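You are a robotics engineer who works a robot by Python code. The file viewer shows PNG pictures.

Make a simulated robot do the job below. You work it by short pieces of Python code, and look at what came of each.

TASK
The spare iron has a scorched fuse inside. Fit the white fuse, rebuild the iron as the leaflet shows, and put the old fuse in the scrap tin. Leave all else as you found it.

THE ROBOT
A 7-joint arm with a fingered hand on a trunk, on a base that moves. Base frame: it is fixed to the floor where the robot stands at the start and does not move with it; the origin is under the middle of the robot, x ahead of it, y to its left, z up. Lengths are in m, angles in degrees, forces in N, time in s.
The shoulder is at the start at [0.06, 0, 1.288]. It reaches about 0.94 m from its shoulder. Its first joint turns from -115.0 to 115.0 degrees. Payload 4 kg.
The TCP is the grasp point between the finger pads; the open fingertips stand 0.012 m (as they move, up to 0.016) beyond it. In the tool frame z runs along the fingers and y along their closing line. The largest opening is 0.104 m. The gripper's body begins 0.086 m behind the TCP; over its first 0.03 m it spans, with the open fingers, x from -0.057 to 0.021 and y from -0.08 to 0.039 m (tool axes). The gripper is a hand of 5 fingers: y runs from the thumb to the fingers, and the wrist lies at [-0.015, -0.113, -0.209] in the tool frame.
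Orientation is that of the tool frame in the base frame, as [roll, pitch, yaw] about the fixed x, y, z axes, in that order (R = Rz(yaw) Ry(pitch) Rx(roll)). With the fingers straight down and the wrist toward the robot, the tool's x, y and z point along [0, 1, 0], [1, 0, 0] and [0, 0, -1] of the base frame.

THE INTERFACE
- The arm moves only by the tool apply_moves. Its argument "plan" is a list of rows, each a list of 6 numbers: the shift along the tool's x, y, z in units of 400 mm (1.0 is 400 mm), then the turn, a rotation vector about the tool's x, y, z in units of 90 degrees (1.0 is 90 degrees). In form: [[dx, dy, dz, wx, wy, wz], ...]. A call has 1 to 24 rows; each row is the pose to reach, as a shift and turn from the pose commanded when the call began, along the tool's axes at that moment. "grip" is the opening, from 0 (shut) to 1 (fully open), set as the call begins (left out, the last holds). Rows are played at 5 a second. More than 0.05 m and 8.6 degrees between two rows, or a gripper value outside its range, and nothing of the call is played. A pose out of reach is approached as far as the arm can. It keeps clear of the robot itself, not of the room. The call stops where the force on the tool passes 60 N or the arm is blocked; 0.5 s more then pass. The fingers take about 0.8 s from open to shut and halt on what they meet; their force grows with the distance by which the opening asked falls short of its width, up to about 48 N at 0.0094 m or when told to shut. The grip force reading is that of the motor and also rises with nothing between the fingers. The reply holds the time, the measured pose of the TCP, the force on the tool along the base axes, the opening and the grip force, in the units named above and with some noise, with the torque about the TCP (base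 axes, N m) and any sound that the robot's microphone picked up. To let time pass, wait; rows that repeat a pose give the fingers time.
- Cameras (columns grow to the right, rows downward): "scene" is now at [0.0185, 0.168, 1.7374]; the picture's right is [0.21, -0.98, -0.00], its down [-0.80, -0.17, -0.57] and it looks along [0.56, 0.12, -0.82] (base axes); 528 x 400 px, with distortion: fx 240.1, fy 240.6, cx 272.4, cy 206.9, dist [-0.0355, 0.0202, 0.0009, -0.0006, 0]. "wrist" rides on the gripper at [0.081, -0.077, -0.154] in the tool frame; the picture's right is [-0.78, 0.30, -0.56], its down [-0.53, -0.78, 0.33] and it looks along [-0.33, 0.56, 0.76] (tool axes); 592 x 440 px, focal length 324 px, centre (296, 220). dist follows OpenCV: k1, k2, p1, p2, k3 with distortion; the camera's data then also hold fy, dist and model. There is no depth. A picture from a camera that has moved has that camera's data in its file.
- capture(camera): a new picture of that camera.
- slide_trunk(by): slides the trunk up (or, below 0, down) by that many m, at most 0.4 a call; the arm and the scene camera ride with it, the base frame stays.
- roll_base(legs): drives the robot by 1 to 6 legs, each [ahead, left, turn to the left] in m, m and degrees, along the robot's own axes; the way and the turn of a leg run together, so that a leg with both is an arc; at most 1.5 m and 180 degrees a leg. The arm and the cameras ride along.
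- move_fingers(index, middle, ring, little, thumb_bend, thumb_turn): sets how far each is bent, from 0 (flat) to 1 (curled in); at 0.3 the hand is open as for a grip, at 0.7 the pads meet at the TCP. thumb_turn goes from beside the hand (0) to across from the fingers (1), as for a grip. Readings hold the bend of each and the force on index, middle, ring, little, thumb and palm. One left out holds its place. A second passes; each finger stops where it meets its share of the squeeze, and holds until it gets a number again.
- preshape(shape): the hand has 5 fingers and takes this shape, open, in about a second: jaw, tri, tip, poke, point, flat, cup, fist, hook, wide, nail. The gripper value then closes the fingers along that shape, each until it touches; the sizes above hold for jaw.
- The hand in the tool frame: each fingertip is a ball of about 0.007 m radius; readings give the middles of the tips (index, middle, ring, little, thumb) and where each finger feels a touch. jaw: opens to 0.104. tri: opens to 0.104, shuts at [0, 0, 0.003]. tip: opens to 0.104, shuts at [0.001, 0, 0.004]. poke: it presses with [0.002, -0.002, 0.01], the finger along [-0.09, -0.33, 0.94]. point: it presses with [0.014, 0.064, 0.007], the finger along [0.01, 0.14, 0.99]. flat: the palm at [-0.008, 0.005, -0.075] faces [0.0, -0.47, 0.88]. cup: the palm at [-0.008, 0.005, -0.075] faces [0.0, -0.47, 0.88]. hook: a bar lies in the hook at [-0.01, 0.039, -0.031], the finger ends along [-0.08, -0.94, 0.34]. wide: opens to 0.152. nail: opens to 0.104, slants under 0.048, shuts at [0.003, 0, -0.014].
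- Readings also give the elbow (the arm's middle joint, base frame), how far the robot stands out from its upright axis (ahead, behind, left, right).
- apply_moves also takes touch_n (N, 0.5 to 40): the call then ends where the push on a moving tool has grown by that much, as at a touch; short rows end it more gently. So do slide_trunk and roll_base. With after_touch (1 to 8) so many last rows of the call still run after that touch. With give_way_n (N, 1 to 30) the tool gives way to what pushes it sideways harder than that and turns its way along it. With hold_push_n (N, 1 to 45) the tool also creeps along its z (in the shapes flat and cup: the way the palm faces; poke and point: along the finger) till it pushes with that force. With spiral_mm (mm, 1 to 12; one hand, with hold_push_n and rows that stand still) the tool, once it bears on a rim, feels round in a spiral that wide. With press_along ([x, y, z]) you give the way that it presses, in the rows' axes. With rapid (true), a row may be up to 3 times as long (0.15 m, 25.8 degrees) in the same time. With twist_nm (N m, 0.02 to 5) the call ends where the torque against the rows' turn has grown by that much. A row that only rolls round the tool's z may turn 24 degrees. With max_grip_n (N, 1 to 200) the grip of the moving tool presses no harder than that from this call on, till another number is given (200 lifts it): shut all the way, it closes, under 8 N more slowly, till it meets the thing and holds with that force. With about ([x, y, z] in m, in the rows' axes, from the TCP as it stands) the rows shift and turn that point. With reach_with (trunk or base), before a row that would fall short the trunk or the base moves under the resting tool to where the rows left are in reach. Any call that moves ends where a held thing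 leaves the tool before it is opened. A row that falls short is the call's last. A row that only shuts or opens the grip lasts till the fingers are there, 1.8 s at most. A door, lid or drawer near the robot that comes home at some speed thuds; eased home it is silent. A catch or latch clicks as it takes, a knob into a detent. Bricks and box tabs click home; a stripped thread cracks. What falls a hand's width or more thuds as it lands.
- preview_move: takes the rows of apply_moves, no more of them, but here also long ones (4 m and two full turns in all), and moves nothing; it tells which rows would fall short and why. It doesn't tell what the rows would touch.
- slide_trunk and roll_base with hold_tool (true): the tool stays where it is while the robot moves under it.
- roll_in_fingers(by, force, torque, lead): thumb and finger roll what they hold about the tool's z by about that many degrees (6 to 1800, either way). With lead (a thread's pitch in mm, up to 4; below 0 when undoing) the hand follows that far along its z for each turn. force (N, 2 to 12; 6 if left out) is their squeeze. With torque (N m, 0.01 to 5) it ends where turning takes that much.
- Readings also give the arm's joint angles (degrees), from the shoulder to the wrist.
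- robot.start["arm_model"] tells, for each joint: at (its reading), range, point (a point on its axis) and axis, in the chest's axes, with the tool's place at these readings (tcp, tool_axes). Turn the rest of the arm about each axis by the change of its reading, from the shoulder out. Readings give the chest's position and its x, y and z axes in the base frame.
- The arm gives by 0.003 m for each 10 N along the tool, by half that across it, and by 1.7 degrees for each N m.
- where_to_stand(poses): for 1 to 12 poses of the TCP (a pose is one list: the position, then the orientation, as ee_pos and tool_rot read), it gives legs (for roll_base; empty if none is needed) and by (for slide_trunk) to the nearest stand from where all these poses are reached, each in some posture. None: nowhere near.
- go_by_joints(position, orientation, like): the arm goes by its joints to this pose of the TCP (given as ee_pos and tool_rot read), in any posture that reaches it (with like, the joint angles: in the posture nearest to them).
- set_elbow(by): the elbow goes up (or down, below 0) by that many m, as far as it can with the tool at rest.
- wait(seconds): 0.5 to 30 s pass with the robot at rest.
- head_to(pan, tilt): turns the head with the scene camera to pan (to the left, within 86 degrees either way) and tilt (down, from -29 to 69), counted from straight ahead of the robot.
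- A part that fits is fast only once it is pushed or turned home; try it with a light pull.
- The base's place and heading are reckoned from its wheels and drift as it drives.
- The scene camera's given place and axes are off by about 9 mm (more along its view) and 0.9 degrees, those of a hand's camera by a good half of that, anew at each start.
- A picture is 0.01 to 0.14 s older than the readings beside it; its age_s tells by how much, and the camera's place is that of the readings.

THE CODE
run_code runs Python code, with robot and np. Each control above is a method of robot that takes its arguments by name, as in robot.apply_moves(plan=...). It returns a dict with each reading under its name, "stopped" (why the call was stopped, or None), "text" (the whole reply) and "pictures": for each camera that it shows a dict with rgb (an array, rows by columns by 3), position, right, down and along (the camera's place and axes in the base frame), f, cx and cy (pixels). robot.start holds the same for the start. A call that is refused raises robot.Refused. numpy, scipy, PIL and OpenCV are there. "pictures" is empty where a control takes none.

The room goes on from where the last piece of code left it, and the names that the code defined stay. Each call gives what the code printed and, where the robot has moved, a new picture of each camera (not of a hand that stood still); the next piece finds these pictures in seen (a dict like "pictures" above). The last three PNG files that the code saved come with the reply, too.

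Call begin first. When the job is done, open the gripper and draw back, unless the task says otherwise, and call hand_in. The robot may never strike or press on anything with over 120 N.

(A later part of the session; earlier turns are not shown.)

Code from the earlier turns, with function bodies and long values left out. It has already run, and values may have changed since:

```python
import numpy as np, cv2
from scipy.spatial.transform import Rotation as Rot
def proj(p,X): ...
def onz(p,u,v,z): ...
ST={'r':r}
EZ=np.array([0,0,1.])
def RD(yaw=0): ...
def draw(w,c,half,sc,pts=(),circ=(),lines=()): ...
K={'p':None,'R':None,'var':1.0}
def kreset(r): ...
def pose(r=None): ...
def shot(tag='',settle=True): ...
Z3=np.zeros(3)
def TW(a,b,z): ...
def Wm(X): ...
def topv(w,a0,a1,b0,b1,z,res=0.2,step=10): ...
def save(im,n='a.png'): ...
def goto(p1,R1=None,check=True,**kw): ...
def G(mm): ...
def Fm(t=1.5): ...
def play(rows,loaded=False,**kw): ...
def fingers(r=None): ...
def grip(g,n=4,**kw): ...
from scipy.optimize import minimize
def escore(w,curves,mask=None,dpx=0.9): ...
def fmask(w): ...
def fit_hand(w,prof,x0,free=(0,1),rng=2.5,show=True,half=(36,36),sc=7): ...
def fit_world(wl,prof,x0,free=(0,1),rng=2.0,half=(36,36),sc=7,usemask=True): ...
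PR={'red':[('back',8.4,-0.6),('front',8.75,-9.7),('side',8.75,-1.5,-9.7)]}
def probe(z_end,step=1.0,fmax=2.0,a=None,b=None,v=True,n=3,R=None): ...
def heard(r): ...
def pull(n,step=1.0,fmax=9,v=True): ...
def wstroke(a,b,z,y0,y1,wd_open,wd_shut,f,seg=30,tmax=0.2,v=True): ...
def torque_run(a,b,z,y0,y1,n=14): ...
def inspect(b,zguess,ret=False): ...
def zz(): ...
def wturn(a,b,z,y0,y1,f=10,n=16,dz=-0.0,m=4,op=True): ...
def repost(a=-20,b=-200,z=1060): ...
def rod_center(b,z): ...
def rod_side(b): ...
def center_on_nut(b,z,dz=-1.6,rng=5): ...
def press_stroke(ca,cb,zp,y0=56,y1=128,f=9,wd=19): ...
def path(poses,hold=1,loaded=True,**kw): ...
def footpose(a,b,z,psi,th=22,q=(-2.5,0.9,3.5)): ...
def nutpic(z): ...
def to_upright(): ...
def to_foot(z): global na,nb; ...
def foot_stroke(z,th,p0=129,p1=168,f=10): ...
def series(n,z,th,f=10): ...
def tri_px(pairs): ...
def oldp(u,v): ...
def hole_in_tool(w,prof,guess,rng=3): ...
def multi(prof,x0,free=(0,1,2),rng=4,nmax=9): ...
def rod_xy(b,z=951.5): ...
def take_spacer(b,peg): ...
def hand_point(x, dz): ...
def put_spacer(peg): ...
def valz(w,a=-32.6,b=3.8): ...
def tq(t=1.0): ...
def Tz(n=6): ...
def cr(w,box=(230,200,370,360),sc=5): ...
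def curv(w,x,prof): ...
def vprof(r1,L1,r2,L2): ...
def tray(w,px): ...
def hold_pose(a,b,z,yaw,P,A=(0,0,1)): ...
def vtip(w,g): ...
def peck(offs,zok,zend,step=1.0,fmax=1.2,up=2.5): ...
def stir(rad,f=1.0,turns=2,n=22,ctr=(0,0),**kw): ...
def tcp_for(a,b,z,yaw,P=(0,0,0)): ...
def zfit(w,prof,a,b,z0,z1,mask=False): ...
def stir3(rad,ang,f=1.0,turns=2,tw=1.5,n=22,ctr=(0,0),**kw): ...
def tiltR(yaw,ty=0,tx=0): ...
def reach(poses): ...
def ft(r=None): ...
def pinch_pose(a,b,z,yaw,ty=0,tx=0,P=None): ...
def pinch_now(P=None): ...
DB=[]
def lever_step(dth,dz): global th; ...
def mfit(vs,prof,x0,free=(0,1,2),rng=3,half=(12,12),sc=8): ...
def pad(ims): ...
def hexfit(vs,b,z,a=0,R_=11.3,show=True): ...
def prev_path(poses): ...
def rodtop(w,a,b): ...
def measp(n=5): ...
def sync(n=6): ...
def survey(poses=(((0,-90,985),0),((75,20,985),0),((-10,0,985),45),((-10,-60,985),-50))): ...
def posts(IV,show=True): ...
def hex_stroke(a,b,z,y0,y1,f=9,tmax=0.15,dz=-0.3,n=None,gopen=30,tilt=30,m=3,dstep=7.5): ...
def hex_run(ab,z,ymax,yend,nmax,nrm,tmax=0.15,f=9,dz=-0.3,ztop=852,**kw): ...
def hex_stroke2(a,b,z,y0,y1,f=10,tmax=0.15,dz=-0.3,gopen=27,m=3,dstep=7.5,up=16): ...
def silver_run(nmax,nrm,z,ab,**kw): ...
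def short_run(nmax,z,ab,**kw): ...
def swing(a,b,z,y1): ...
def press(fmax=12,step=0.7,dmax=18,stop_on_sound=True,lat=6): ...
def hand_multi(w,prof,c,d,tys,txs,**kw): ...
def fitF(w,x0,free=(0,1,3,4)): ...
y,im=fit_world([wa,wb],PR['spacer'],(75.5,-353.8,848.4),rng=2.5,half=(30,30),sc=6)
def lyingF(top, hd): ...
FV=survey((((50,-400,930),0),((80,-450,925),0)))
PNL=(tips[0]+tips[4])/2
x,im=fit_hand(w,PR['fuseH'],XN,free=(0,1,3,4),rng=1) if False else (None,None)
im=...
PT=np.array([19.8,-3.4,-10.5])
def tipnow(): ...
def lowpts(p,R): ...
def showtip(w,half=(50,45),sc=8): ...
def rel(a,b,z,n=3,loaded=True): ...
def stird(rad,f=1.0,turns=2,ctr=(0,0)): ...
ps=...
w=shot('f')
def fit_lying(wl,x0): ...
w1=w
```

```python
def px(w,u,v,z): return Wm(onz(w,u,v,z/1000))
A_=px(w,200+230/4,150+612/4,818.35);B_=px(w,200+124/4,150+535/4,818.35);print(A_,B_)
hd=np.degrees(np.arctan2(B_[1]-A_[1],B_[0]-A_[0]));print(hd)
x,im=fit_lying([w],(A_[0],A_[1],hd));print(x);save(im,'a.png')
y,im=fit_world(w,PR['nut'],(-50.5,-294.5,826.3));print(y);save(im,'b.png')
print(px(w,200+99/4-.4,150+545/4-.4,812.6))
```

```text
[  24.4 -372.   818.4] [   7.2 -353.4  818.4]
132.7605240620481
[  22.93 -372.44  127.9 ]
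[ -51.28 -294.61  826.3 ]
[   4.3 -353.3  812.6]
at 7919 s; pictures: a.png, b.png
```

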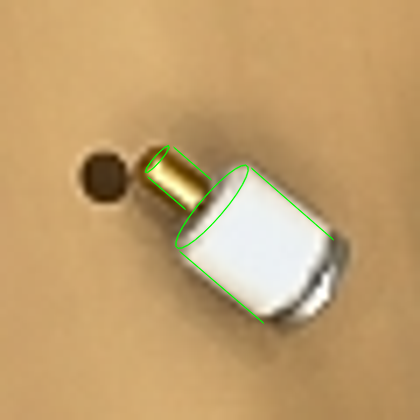

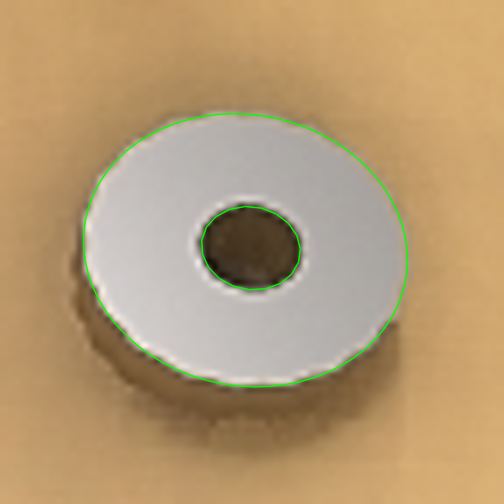

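```python
def fcentre(x,d=8.1): return np.array([x[0]+d*np.cos(np.radians(x[2])),x[1]+d*np.sin(np.radians(x[2]))])
c_=fcentre(x);yw=x[2]-90
grip(G(22),n=3)
goto(*pinch_pose(c_[0],c_[1],850,yw,P=PNL),v=False);sync(4);w2=shot('f')
goto(*pinch_pose(c_[0],c_[1],833,yw,P=PNL),v=False);sync(4);w3=shot('f')
for ww in([w2],[w3],[w1,w2,w3]):
    x2,im=fit_lying(ww,x);print(x2,fcentre(x2))
save(im,'a.png');fingers()
for nm,(a,b) in dict(p4=(76.2,-413.4),p1=(75.4,-223.3)).items():
  for yw_ in(30,40,50,60):
    ps=[pinch_pose(a,b,z,yw_,ty,0,P=PT) for z,ty in((900,0),(890,-20),(880,-40),(860,-63),(843,-63))]
    print(nm,yw_,prev_path(ps)[:100],lowpts(*ps[-1])['cam'])
```

```text
[  23.25 -371.34  128.92] [  18.1613 -365.038 ]
[  24.5  -372.53  129.86] [  19.3086 -366.3123]
[  23.41 -371.26  130.96] [  18.1002 -365.1431]
  tips [[3.1, 18.2, -13.6], [-8.9, -3.4, -47.1], [2.4, -19.0, -15.0]] w 0.023 g 0.0 [0.1, 0.0, 0.0, 0.0, 0.0, 0.1] []
p4 30 every row is in reach [ -65.4 -315.4  853.6]
p4 40 every row is in reach [ -80.2 -341.5  853.6]
p4 50 every row is in reach [ -90.3 -369.7  853.6]
p4 60 would fall short: row 5 (row 5: the arm would meet the robot's body; short by 0.017 m and 0.0 degree [ -95.4 -399.3  853.6]
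p1 30 every row is in reach [ -66.2 -125.3  853.6]
p1 40 every row is in reach [ -81.  -151.4  853.6]
p1 50 every row is in reach [ -91.1 -179.6  853.6]
p1 60 every row is in reach [ -96.2 -209.2  853.6]
at 7927 s; pictures: scene, wrist, a.png
```

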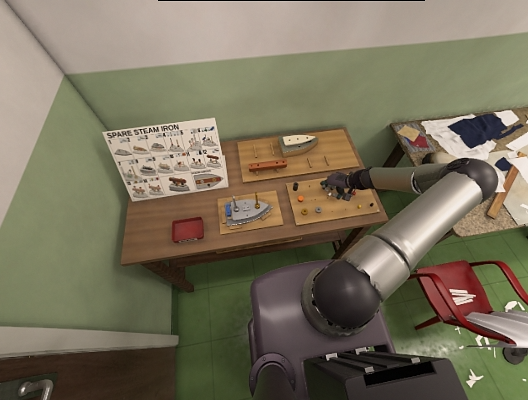

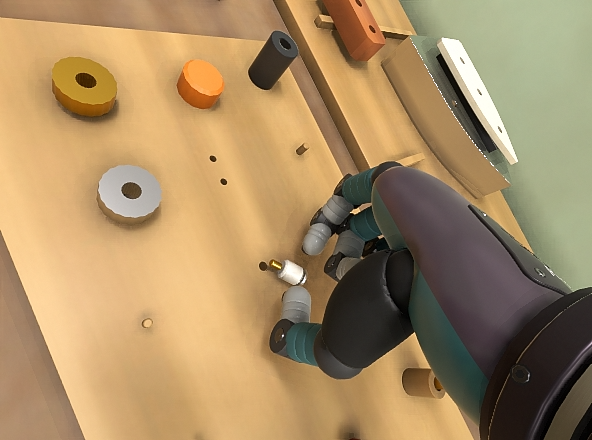

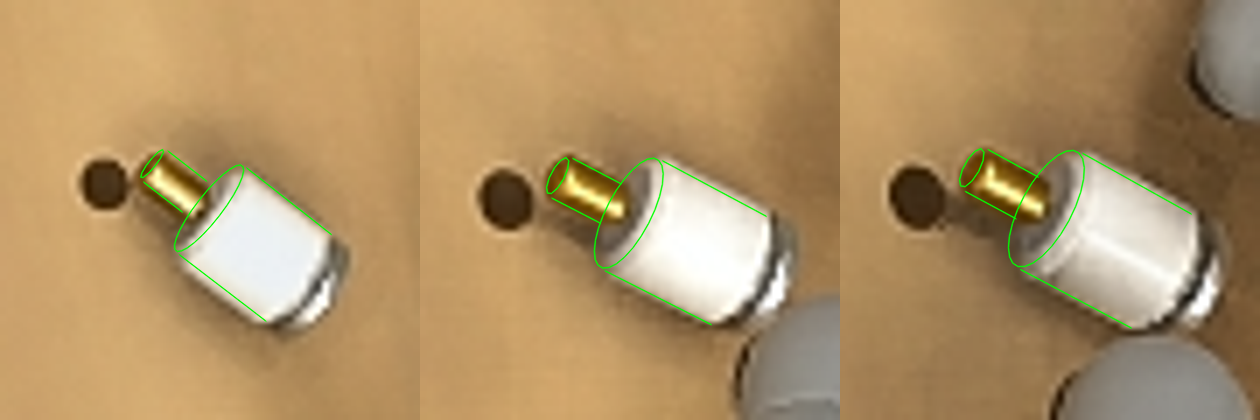

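```python
goto(*pinch_pose(18.9,-365.9,826,40,P=PNL),v=False);print(sync(5),pinch_now(PNL))
t=pinch_now(PNL);rel(18.9-t[0],-365.9-t[1],0,loaded=False);print(sync(4),pinch_now(PNL))
why,log=probe(819-13.9,1.0,2.0)
print(pinch_now(PNL));fingers()
r=robot.apply_moves(plan=[[0]*6]*8,grip=0.0,max_grip_n=5,hold_push_n=3);kreset(r);ST['r']=r;print(r['stopped'],r['contact_force']);fingers()
sync(4);print(pinch_now(PNL))
p0,R0=pose();play([(R0.T@EZ*z/1000,Z3) for z in (3,8,16,24,24,24)],loaded=False);sync(3);fingers()
w=shot('f');save(cr(w,(240,200,360,330),6),'a.png')
```

```text
[ 0.  -0.3 -0.5] [  19.  -366.3  825.3]
[-0.2  1.   0.6] [  18.7 -364.9  826. ]
  force 811.1:(-0.1,0.0,-0.1) 809.9:(-0.7,0.1,-0.3) 809.0:(0.1,-0.1,0.3) 807.9:(0.2,0.2,-0.4) 806.9:(-0.0,0.2,0.1) 806.0:(-0.1,-0.1,2.6)
[  19.  -365.   819.9]
  tips [[3.1, 18.2, -13.6], [-8.9, -3.4, -47.1], [2.4, -19.0, -15.0]] w 0.0223 g 0.1 [2.8, 0.0, 0.0, 0.0, 0.0, 0.0] ['touch: [[0.006, 0.0137, -0.0075], -, -, -, -]']
None [-0.1, 0.9, 2.2]
  tips [[4.1, 9.8, -15.1], [-8.4, -2.6, -56.0], [1.7, -12.9, -16.2]] w 0.0093 g 5.2 [6.7, 0.0, 0.1, 0.0, 4.1, 0.0] ['touch: [[0.0056, 0.0081, -0.012], -, -, -, [0.0033, -0.0074, -0.015]]']
[  18.4 -364.6  819.6]
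  tips [[4.1, 9.8, -15.1], [-8.4, -2.6, -56.0], [1.7, -12.9, -16.2]] w 0.0088 g 5.0 [3.7, 0.1, 0.0, 0.0, 3.7, 0.0] ['touch: [[0.0029, 0.0049, -0.0148], -, -, -, [0.0035, -0.0076, -0.0151]]']
at 7949 s; pictures: scene, wrist, a.png
```

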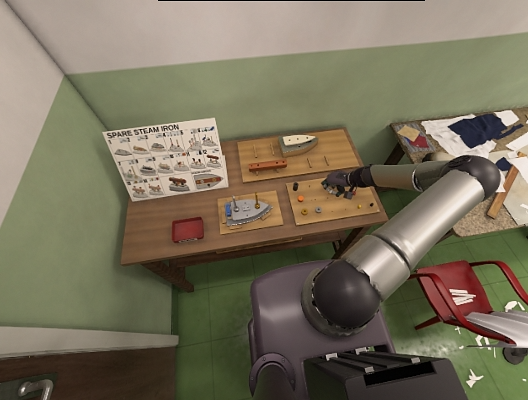

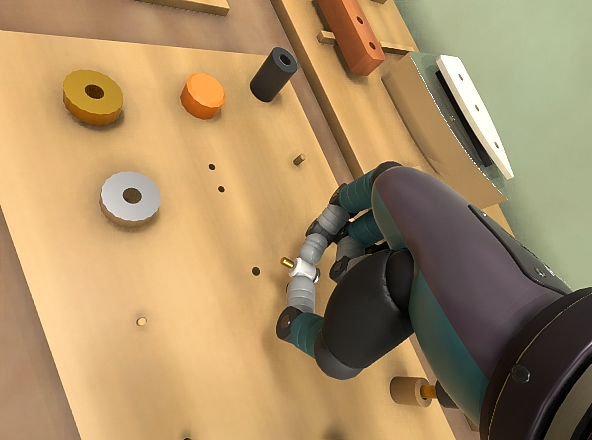

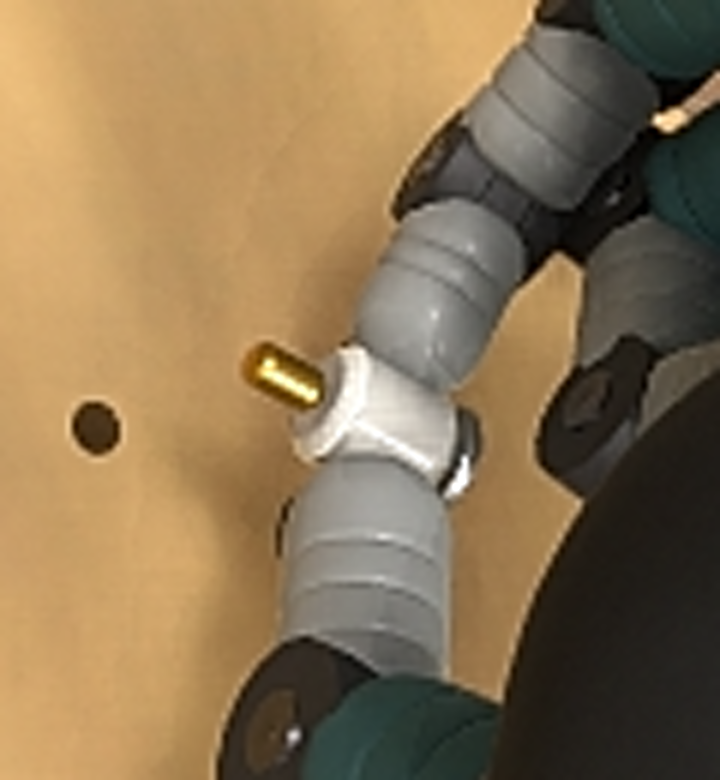

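```python
def fitN(w,z=-15,x0=None):
    x0=np.array([-4.5,-1.4,z,90,0] if x0 is None else x0,float)
    x_,im=fit_hand(w,PR['fuseF'],x0,free=(0,1,3,4),rng=2,half=(30,30),sc=8)
    A=Rot.from_rotvec([x_[4],x_[3],0],degrees=True).apply([0,0,-1])
    return x_,x_[:3]-A*24.6,A,im
XN,PT_,A_,im=fitN(w);print(XN,PT_,A_)
goto(*pinch_pose(50,-400,900,45,P=PNL),v=False);sync(3);fingers()
w4=shot('f');XN2,PT2,A2,im2=fitN(w4,x0=XN);print(XN2,PT2,A2)
save(np.hstack([im,im2]),'a.png')
goto(*pinch_pose(110,-420,900,45,P=PNL),v=False);sync(3);fingers()
w5=shot('f')
y,im=fit_world(w5,PR['spacer']+[('full',4.1,0)],(76.2,-413.4,848.4));print(y);save(im,'b.png')
```

```text
[ -5.75  -3.52 -15.    89.91  -2.37] [ 18.8414  -2.8718 -14.9748] [-0.9997 -0.0264 -0.001 ]
  tips [[4.0, 8.4, -14.2], [-8.4, -2.6, -56.0], [2.7, -13.9, -14.8]] w 0.0074 g 4.9 [3.4, 0.0, 0.0, 0.1, 3.6, 0.0] ['touch: [[0.0045, 0.0042, -0.0134], -, -, -, [0.0029, -0.0073, -0.0139]]']
[ -4.6   -4.38 -15.    90.97   0.46] [ 19.9962  -4.5044 -15.4169] [-0.9998  0.0051  0.0169]
  tips [[4.0, 8.4, -14.2], [-8.4, -2.6, -56.0], [2.7, -13.9, -14.8]] w 0.0074 g 5.1 [3.4, 0.0, 0.1, 0.0, 3.6, 0.0] ['touch: [[0.0041, 0.0044, -0.0143], -, -, -, [0.0028, -0.007, -0.0145]]']
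[  76.27 -413.68  848.4 ]
at 7956 s; pictures: scene, wrist, a.png, b.png
```

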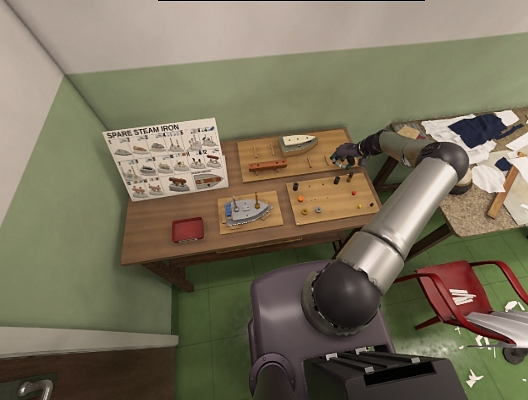

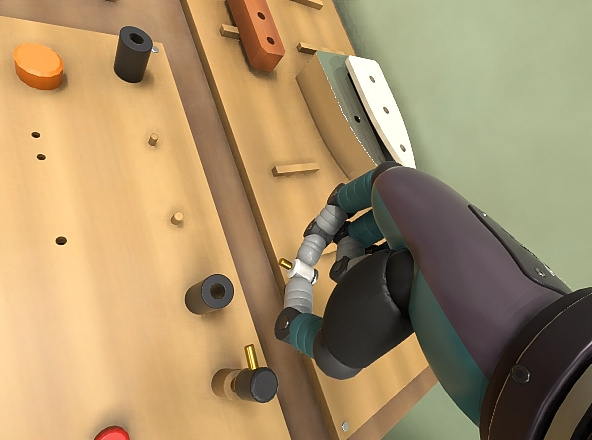

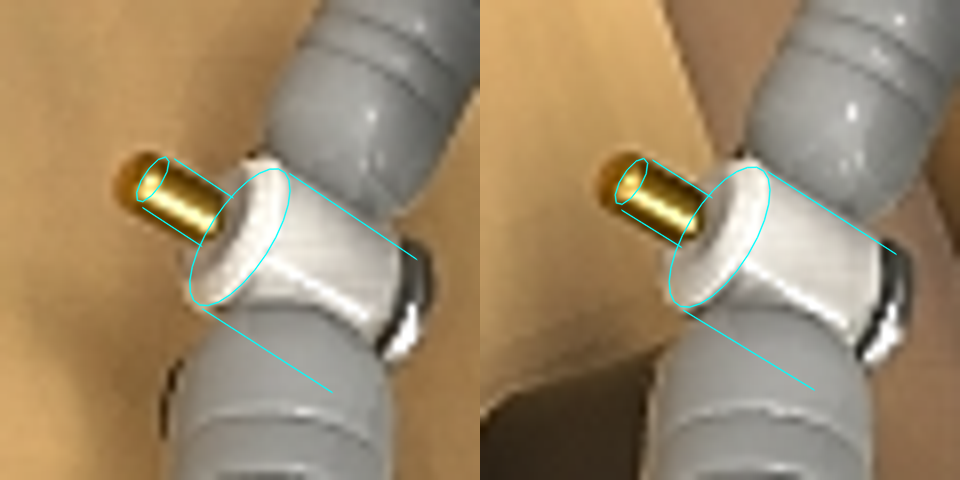

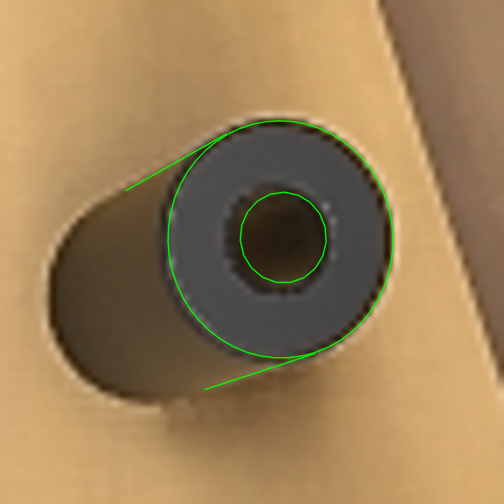

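```python
PT=np.array([20.2,-2.9,-13.0]);SP=(76.0,-413.6)
ps=[pinch_pose(SP[0],SP[1],z,45,ty,0,P=PT) for z,ty in((895,0),(890,-8),(885,-16),(880,-24),(875,-32),(870,-40))]
print(prev_path(ps));path(ps,hold=2,loaded=False);sync(4);print(tipnow());fingers()
def circ(a,b,z,r): return np.array([TW(a+r*np.cos(t),b+r*np.sin(t),z) for t in np.linspace(0,2*np.pi,30)])
def showtip(w,half=(45,45),sc=8):
    P_=w['tp']+w['tR']@PT/1000
    return draw(w,proj(w,P_),half,sc,lines=[(proj(w,circ(*SP,848.4,5)),(0,255,0)),(proj(w,circ(*SP,848.4,10.7)),(0,255,0)),(proj(w,np.array([P_,w['tp']+w['tR']@(PT-[24,0,0])/1000])),(255,0,0))])
wa=shot('f')
ps=[pinch_pose(SP[0],SP[1],z,45,ty,0,P=PT) for z,ty in((866,-47),(862,-54),(858,-60),(855,-64))]
print(prev_path(ps));path(ps,hold=2,loaded=False);sync(4);print(tipnow(),Fm(0.6));fingers()
wb=shot('f');save(np.hstack([showtip(wa),showtip(wb)]),'a.png')
```

```text
every row is in reach
[  76.6 -413.   869.5]
  tips [[4.1, 9.0, -14.5], [-8.4, -2.6, -56.0], [2.8, -13.1, -14.8]] w 0.0067 g 5.1 [4.3, 0.1, 0.0, 0.1, 4.8, 0.0] ['touch: [[0.0029, 0.0042, -0.0119], -, -, -, [0.0032, -0.0077, -0.0135]]']
every row is in reach
[  77.2 -413.9  853.8] [0.07 0.06 0.11]
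  tips [[4.1, 9.0, -14.5], [-8.4, -2.6, -56.0], [2.8, -13.1, -14.8]] w 0.0067 g 5.4 [4.7, 0.1, 0.0, 0.0, 4.9, 0.1] ['touch: [[0.0036, 0.0043, -0.0118], -, -, -, [0.0036, -0.0083, -0.0138]]']
at 7965 s; pictures: scene, wrist, a.png
```

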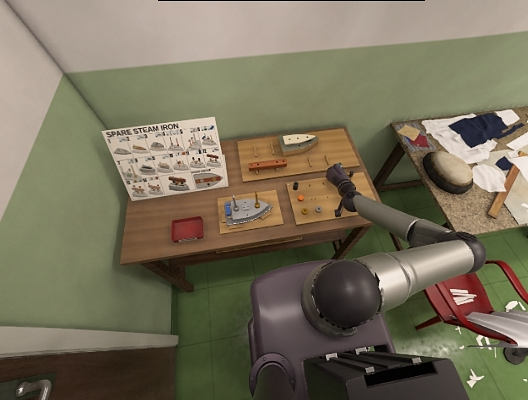

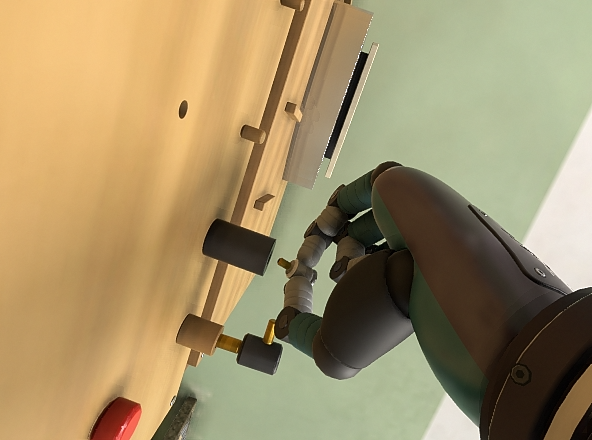

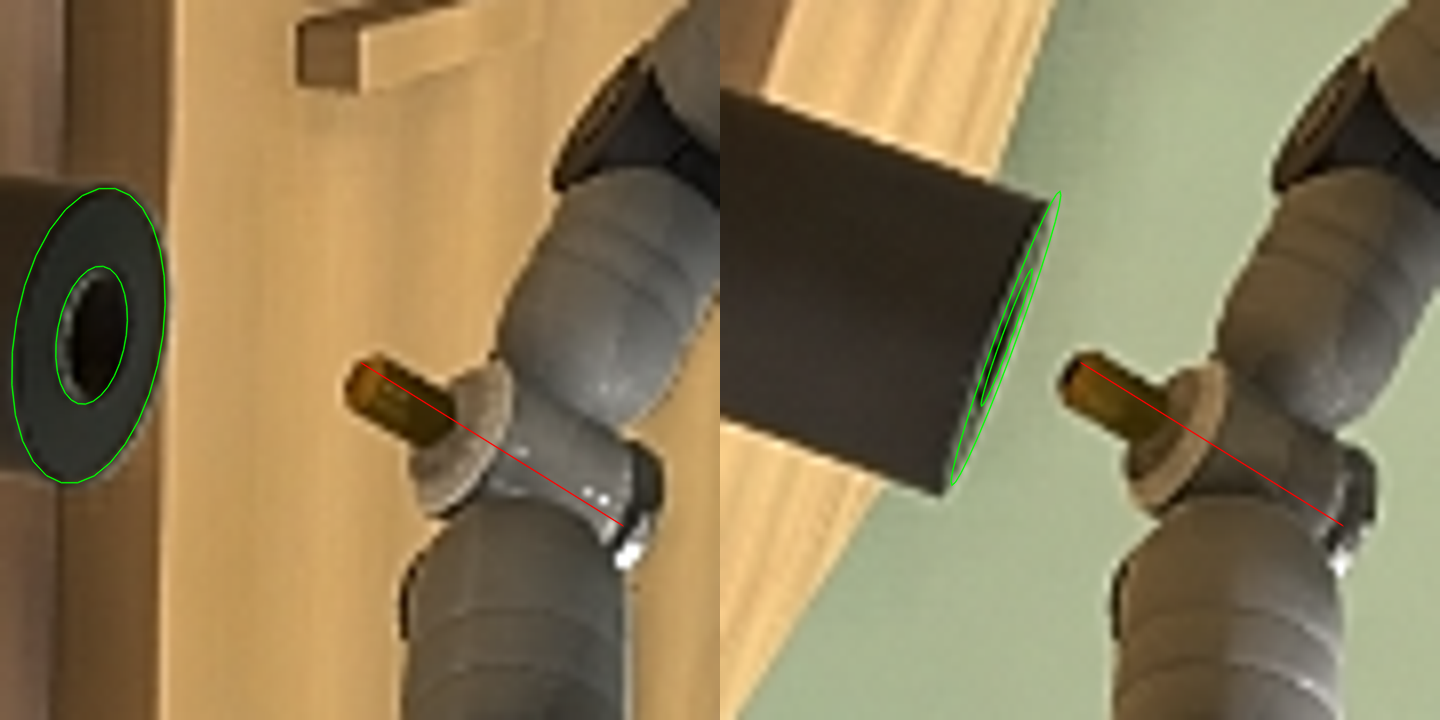

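```python
goto(*pinch_pose(75.2,-412.8,852,45,-65.5,0,P=PT),v=False);sync(4);print(tipnow())
def servo_down(a,b,z_end,step=1.0,fmax=0.8,now=None,gain=0.6,nmax=30,lat=1.0):
    now=now or tipnow
    for i in range(nmax):
        t=now();e=np.array([a-t[0],b-t[1]]);e=e*gain*(np.linalg.norm(e)>0.35)
        rel(e[0],e[1],-min(step,max(0,t[2]-z_end)));sync(3);F=Fm(0.6);t=now();h=heard(ST['r']);print('  ',t,F,h or '')
        if F[2]>fmax or np.hypot(*F[:2])>lat: return 'force'
        if t[2]<z_end+0.3: return 'end'
print(servo_down(75.2,-412.8,845.0));fingers()
wb=shot('f');save(showtip(wb),'a.png')
```

```text
[  74.7 -412.5  852.9]
   [  75.9 -414.7  851.3] [-0.2  -0.27  0.16] 
   [  75.4 -412.   850.6] [0.39 0.15 0.18] 
   [  74.7 -412.5  849.8] [-0.09 -0.   -0.05] 
   [  74.  -411.5  848.5] [0.07 0.27 0.56] 
   [  74.9 -412.3  847.1] [ 0.43 -0.01  0.09] 
   [  76.2 -413.1  846.9] [-0.17  0.25  0.03] 
   [  75.3 -413.4  845.1] [ 0.01 -0.06  0.11] 
end
  tips [[4.1, 9.0, -14.5], [-8.4, -2.6, -56.0], [1.7, -13.2, -15.2]] w 0.0061 g 5.4 [4.2, 0.1, 0.0, 0.1, 4.1, 0.0] ['touch: [[0.0026, 0.0035, -0.0118], -, -, -, [0.0024, -0.0073, -0.0142]]']
at 7988 s; pictures: scene, wrist, a.png
```

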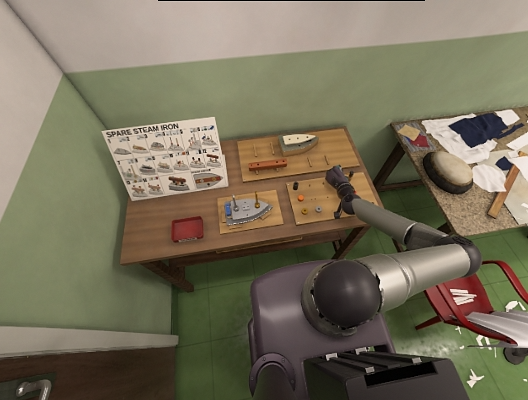

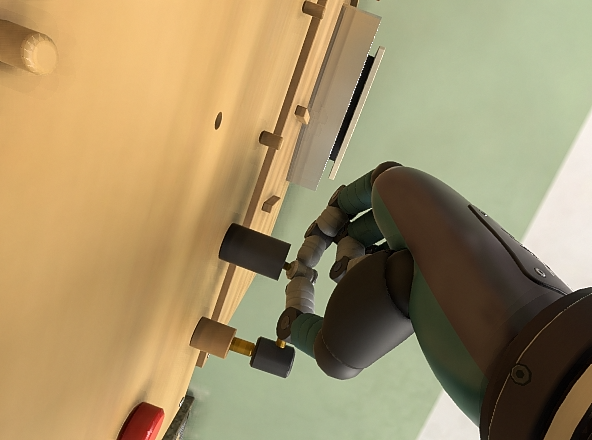

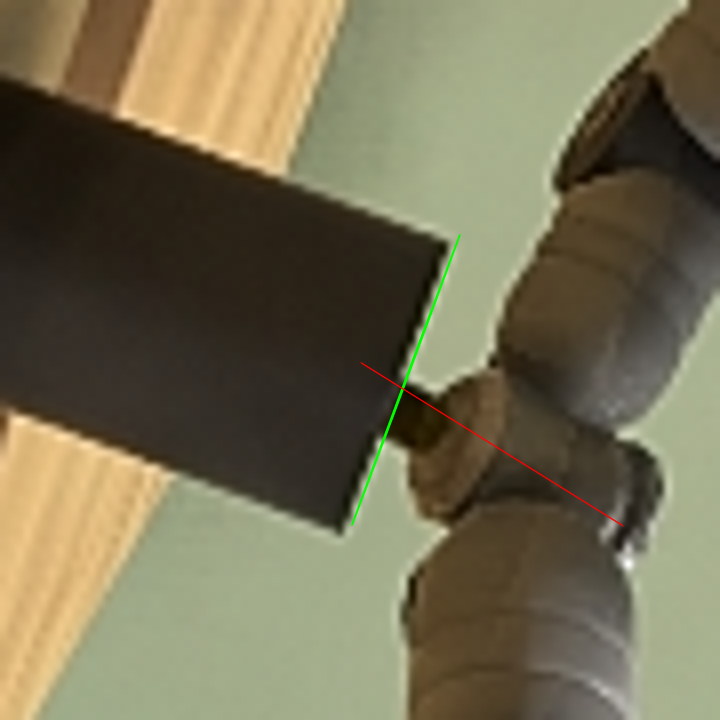

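```python
print(servo_down(75.2,-411.9,842.8,step=0.6,fmax=0.6,gain=0.5));fingers()
wb=shot('f')
grip(G(13),n=4);fingers();grip(G(20),n=4);fingers()
wc=shot('f');save(np.hstack([showtip(wb),showtip(wc)]),'a.png')
```

```text
[  74.7 -412.9  844.1] [0.06 0.29 0.18] 
   [  74.7 -412.5  843.9] [0.06 0.35 0.18] 
   [  75.  -411.3  843.4] [0.04 0.15 0.  ] 
   [  75.  -411.3  843.4] [-0.12 -0.74  0.21] 
   [  75.8 -411.2  843.4] [-0.25  0.1   2.33] 
force
  tips [[4.1, 9.0, -14.5], [-8.4, -2.6, -56.0], [3.5, -12.7, -15.0]] w 0.0061 g 5.0 [3.9, 0.1, 0.1, 0.0, 4.5, 0.0] ['touch: [[0.0025, 0.0041, -0.0119], -, -, -, [0.0027, -0.0081, -0.0129]]']
  tips [[3.3, 13.9, -13.7], [-8.6, -3.5, -47.5], [2.7, -15.3, -15.0]] w 0.0135 g 0.1 [0.1, 0.0, 0.0, 0.0, 0.0, 0.1] []
  tips [[2.7, 17.5, -13.4], [-9.2, -4.7, -47.0], [1.7, -17.9, -15.3]] w 0.0198 g 0.0 [0.0, 0.1, 0.0, 0.0, 0.0, 0.1] []
at 8006 s; pictures: scene, wrist, a.png
```

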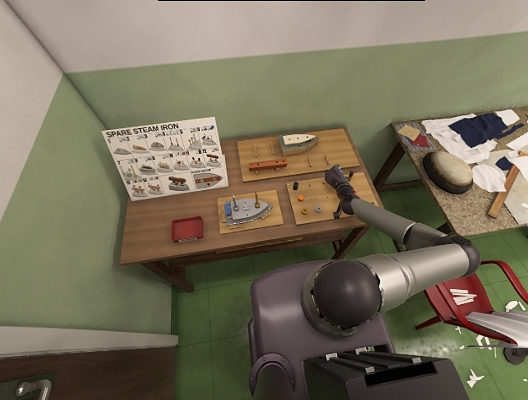

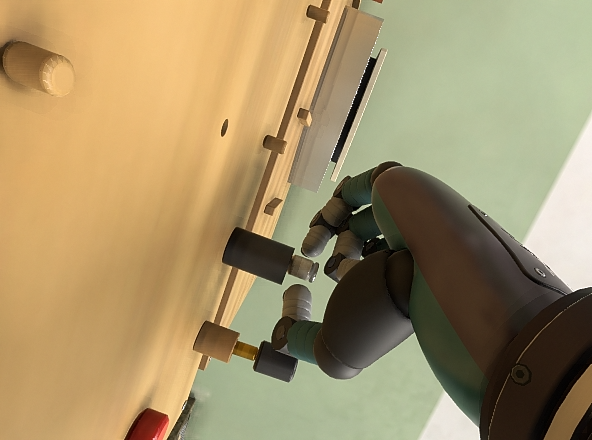

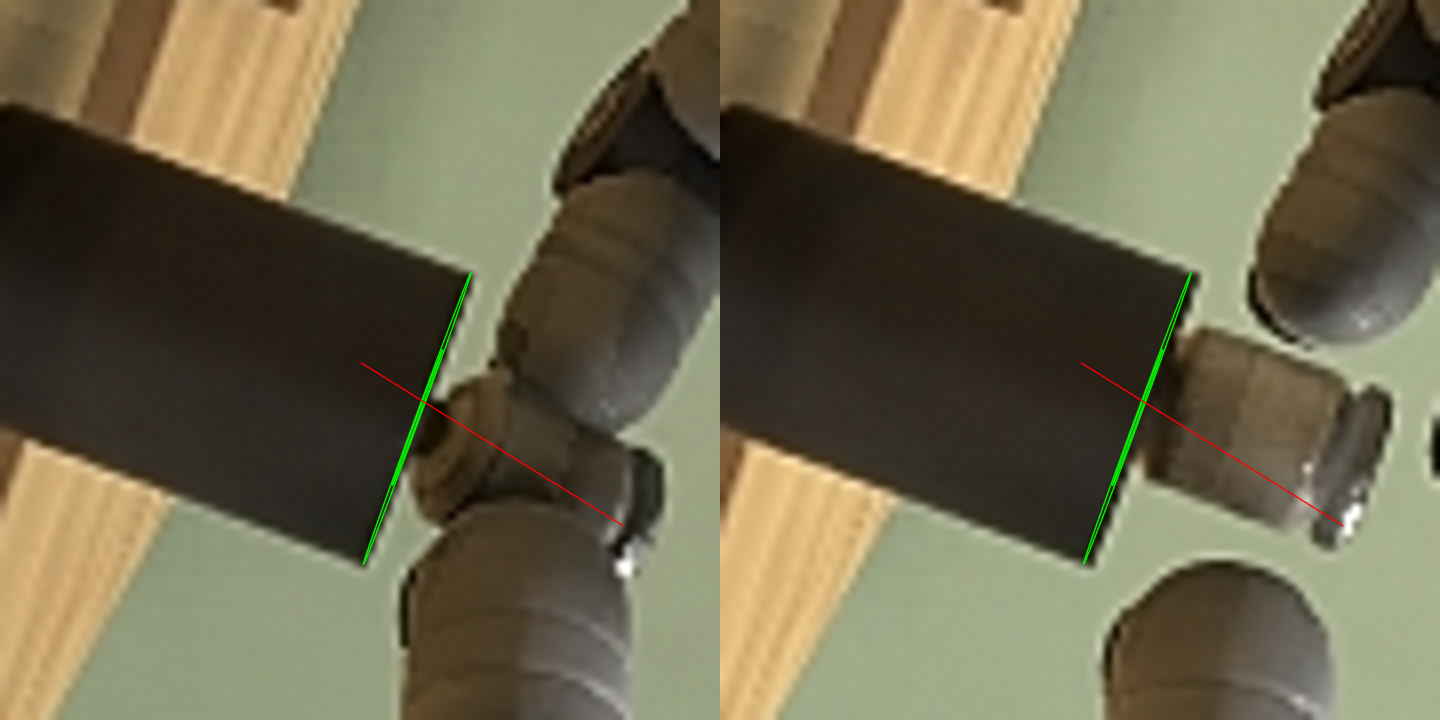

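```python
grip(G(28),n=3)
rel(0,0,6,loaded=False);rel(0,0,20,loaded=False);sync(3)
ps=[pinch_pose(75,-412,z,45,ty,0,P=PT) for z,ty in ((875,-62),(882,-55),(888,-48),(894,-40),(900,-32),(905,-24),(910,-16),(915,-8),(920,0))]
print(prev_path(ps));path(ps,hold=2,loaded=False);sync(3)
w=shot('f')
r=robot.slide_trunk(by=0.08,hold_tool=True);kreset(r);print(r['stopped'],r['chest'] if 'chest' in r else [k for k in r])
repost()
r=robot.preshape(shape='tri');ST['r']=r;grip(G(22),n=4);fingers();print(ST['r']['text'][:900])
```

```text
every row is in reach
None ['stopped', 'text', 't', 'ee_pos', 'tool_rot', 'contact_force', 'wrist_torque', 'grip_width', 'grasp_force', 'shape', 'bend', 'finger forces', 'fingertips', 'joint angles', 'elbow', 'trunk travel left (down, up)', 'robot x, y, heading', 'stands out', 'chest position', 'chest axes', 'head pan, tilt', 'stops so far', 'pictures']
None [50.2, 50.7, 46.1, 126.4, 37.7, -28.4, -68.6] [0.3741, -0.0298, 1.5521] [ -19.5 -200.1 1058.9]
  tips [[9.3, 19.1, 3.3], [-9.0, 17.8, 4.2], [0.0, -19.1, 3.1]] w 0.024 g 0.0 [0.0, 0.1, 0.0, 0.0, 0.0, 0.0] []
t: 8022.9
ee_pos: [0.6596, 0.0752, 1.0593]
tool_rot: [-179.7, 0.0, 76.3]
contact_force: [-0.2, -0.1, 0.2]
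mean force: [-0.11, -0.05, 0.01]
wrist_torque: [0.0, 0.01, -0.02]
grip_width: 0.024
grasp_force: 0.0
shape: tri
bend: [0.61, 0.62, 0.95, 0.96, 0.61, 1.0]
finger forces: [0.0, 0.1, 0.0, 0.0, 0.0, 0.0]
fingertips: [[0.0093, 0.0191, 0.0033], [-0.009, 0.0178, 0.0042], [-0.0251, -0.0067, -0.0558], [-0.0359, -0.0087, -0.0613], [0.0, -0.0191, 0.0031]]
joint angles: [50.2, 50.6, 46.1, 126.3, 37.8, -28.4, -68.6]
elbow: [0.3741, -0.0298, 1.5521]
joints allow a turn about the tool's z of: [350.0, -220.0]
trunk travel left (down, up): [-0.91, 0.08]
robot x, y, heading: [0.1991, 0.2288, -14.9]
stands out: [0.537, 0.276, 0.276, 0.288]
chest position: [0.2056, 0.2308, 1.3304]
chest axes: [[0.9664, -0.257, -0.0012], [0.257, 0.9664, 0.0001], [0.0012, -0.0004, 1.0]]
head pan, tilt: [-10.0, 60.1]
stops
at 8023 s; pictures: scene, wrist
```

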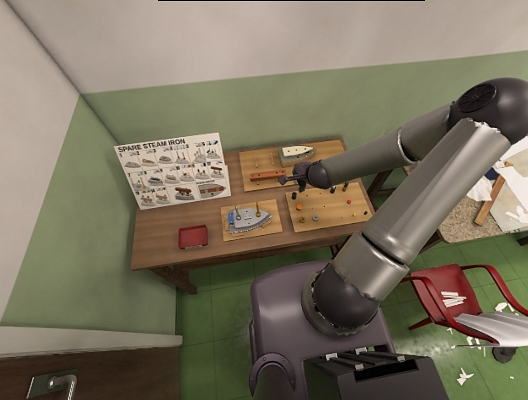

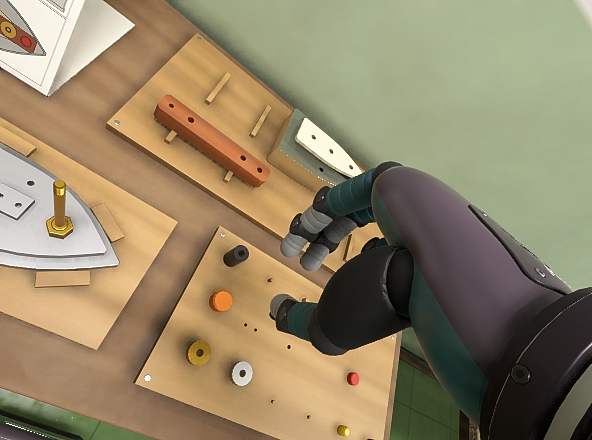

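```python
r=robot.preshape(shape='jaw');ST['r']=r
r=robot.slide_trunk(by=-0.115,hold_tool=True);kreset(r);print(r['stopped'],r['chest position'])
FV=survey((((330,-330,1010),0),((330,-200,1010),0),((380,-300,990),30)))
save(topv(FV[0],140,420,-540,-20,812.6,res=0.5,step=50),'a.png')
save(np.hstack([v['rgb'] for v in FV[:2]]),'b.png')
save(topv(FV[2],260,370,-400,-200,871.6,res=0.2,step=10),'c.png')
```

```text
None [0.2048, 0.2297, 1.215]
Traceback (most recent call last):
  File "code243", line 3, in <module>
    FV=survey((((330,-330,1010),0),((330,-200,1010),0),((380,-300,990),30)))
  File "code177", line 10, in survey
    goto(TW(*p),RD(yw),v=False);sync(3);out.append(shot())
    ~~~~^^^^^^^^^^^^^^^^^^^^^^^
  File "code28", line 7, in goto
    if not pv.startswith('every'): raise RuntimeError(pv[:300])
                                   ^^^^^^^^^^^^^^^^^^^^^^^^^^^^
RuntimeError: would fall short: row 3, 4, 5 (row 3: joint 4 at its end (1 is at the shoulder); short by 0.011 m and 3.0 degrees; no clear posture reaches the last pose from here; it does with the base 0.2 m ahead and 0.0 to the left; with reach_with the robot looks for a place from which the rows are in reach)
fi
at 8036 s; pictures: scene, wrist
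```

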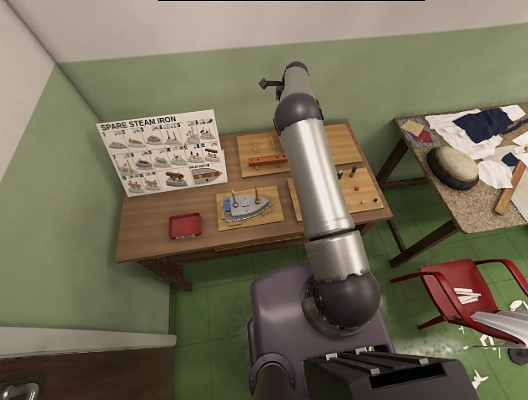

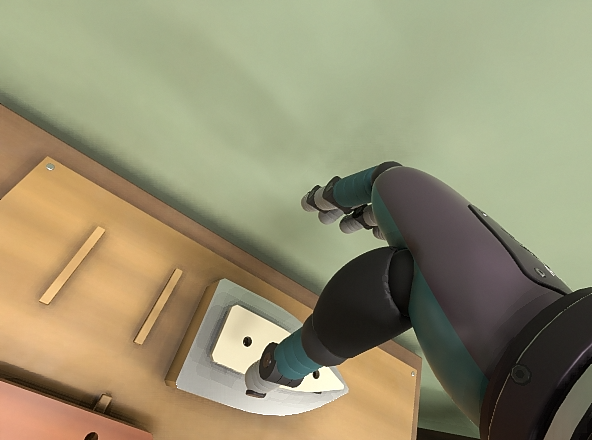

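```python
FV=DB[-2:]
goto(TW(312,-365,960),RD(0),v=False);sync(3);FV.append(shot())
save(np.vstack([topv(v,140,420,-540,-20,812.6,res=0.6,step=50) for v in FV[:2]]),'a.png')
save(np.hstack([v['rgb'] for v in FV[::2]]),'b.png')
save(topv(FV[2],260,370,-400,-200,871.6,res=0.2,step=10),'c.png')
```

```text
at 8040 s; pictures: scene, wrist, a.png, b.png, c.png
```

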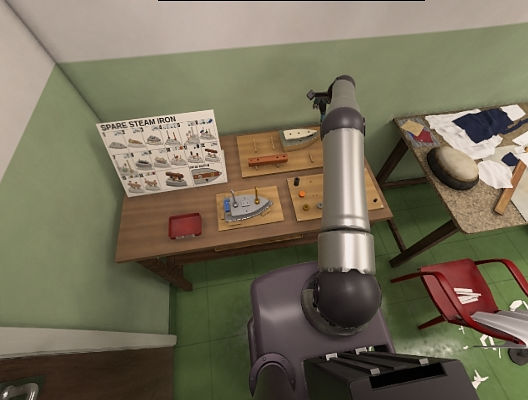

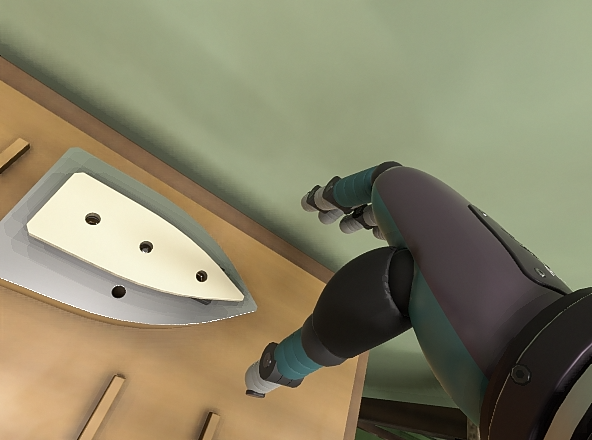

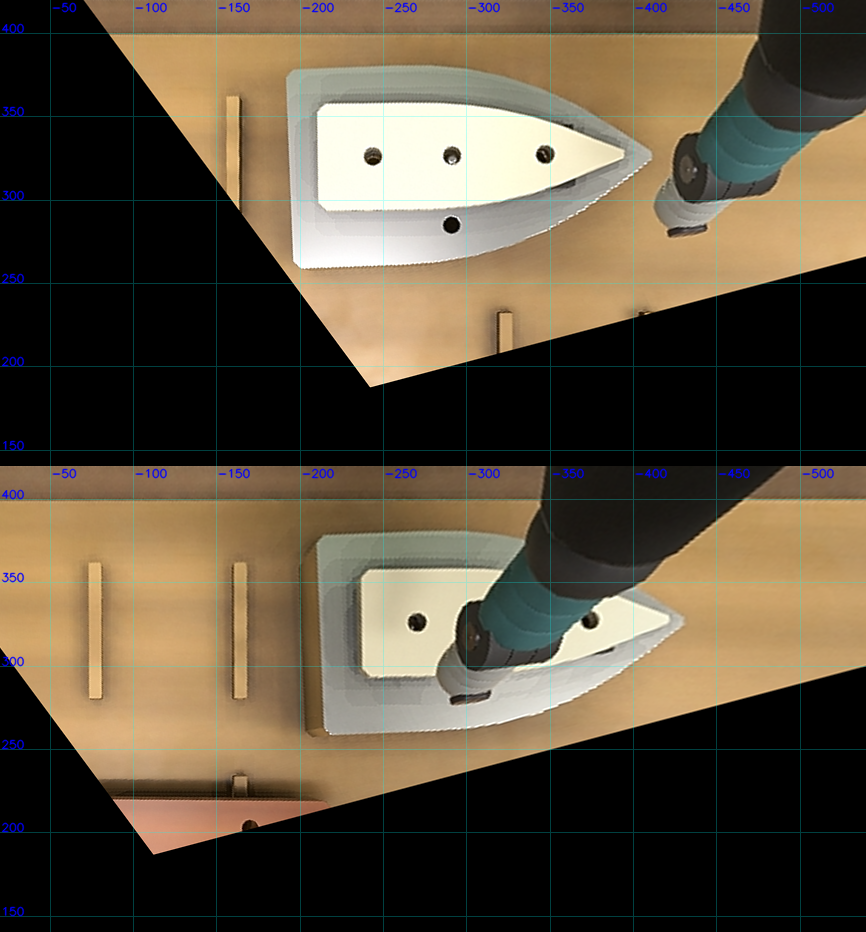

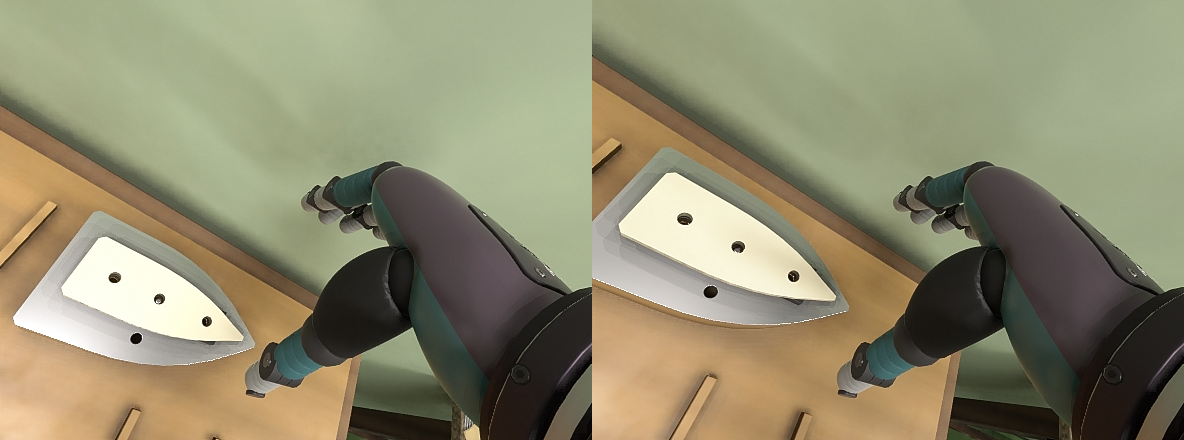

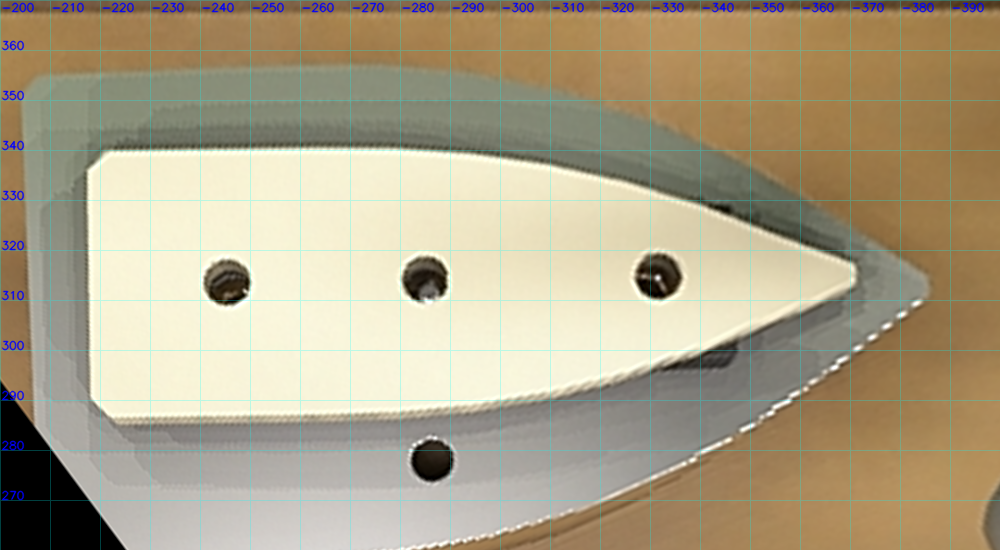

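```python
r=robot.preshape(shape='tri');ST['r']=r;grip(G(70),n=4)
goto(TW(314,-279,900),RD(0.7),v=False);print(sync(4));fingers()
goto(TW(314,-279,878),RD(0.7),v=False);print(sync(4))
why,log=probe(871.5,2.2,1.5)
w=shot();save(w['rgb'],'a.png')
grip(G(44),n=7,max_grip_n=10);fingers();print(Fm(0.6),Tz())
```

```text
[ 0.8 -0.7  0.4]
  tips [[9.2, 42.1, 3.7], [-8.8, 42.3, 4.3], [-0.7, -43.3, 2.8]] w 0.0709 g 0.1 [0.2, 0.1, 0.0, 0.0, 0.0, 0.0] []
[-0.3  0.8 -0.4]
  end 875.2:(-0.2,0.0,0.0) 873.2:(0.2,-0.2,-0.3) 871.5:(-0.1,0.0,0.0) 871.5:(-0.1,0.0,0.1)
  tips [[8.8, 32.4, 4.2], [-9.5, 30.6, 3.0], [0.0, -31.9, 2.7]] w 0.0485 g 10.1 [4.2, 5.3, 0.0, 0.0, 9.5, 0.0] ['touch: [[0.0086, 0.0265, 0.0043], [-0.0077, 0.0262, 0.0037], -, -, [-0.0002, -0.0259, 0.0033]]']
[-0.1   0.24 -0.03] [-0.012 -0.003 -0.003]
at 8061 s; pictures: scene, wrist, a.png
```

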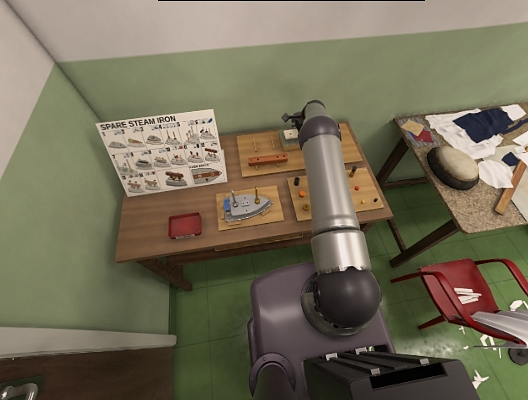

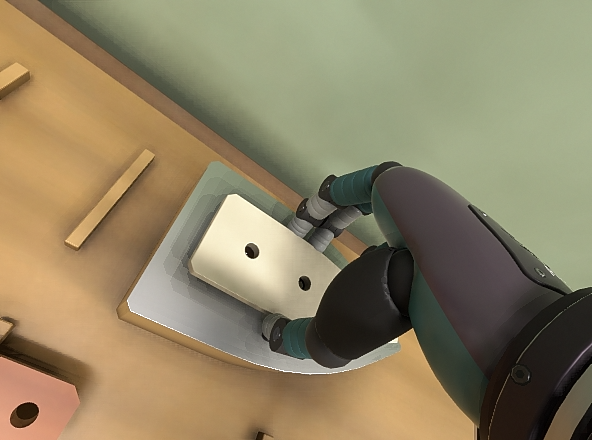

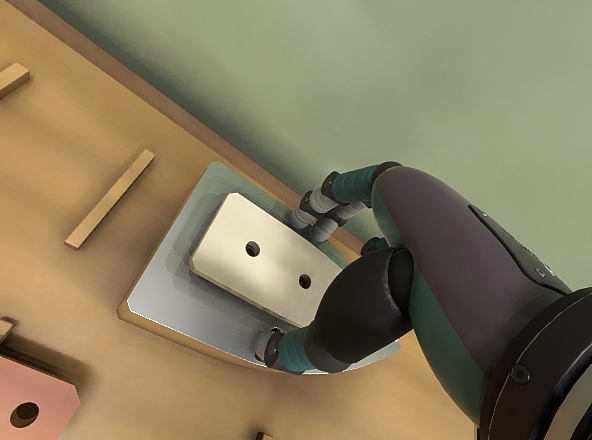

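```python
pull(4,1.5,5);fingers();print(Fm(1),Tz())
pull(3,5,5);fingers();print(Fm(1),Tz());sync(3)
w=shot();save(cr(w,(100,130,420,400),3),'a.png')
```

```text
pull 873.0:(0.2,-0.0,0.1)w48.5 874.5:(0.1,0.1,-0.7)w48.5 876.0:(0.2,0.2,-0.6)w48.5 877.5:(-0.1,0.1,-0.2)w48.5
  tips [[8.8, 32.4, 4.2], [-9.5, 30.6, 3.0], [0.0, -31.9, 2.7]] w 0.0485 g 9.4 [4.3, 5.2, 0.0, 0.0, 9.6, 0.1] ['touch: [[0.0094, 0.027, 0.0039], [-0.0082, 0.0259, 0.0036], -, -, [0.0006, -0.0256, 0.0027]]']
[ 0.    0.12 -0.87] [ 0.005 -0.005 -0.   ]
  pull 882.5:(0.3,-0.0,-0.9)w47.9 887.5:(-0.2,-0.1,-0.9)w48.1 892.5:(-0.1,-0.2,-0.6)w48.1
  tips [[9.3, 32.6, 3.8], [-9.0, 30.7, 3.7], [-0.3, -32.1, 3.5]] w 0.0481 g 9.8 [4.6, 4.8, 0.1, 0.0, 9.5, 0.0] ['touch: [[0.0087, 0.0268, 0.0041], [-0.0088, 0.0262, 0.0048], -, -, [0.0001, -0.0258, 0.0027]]']
[ 0.07 -0.18 -0.55] [ 0.005 -0.008 -0.003]
at 8082 s; pictures: scene, wrist, a.png
```

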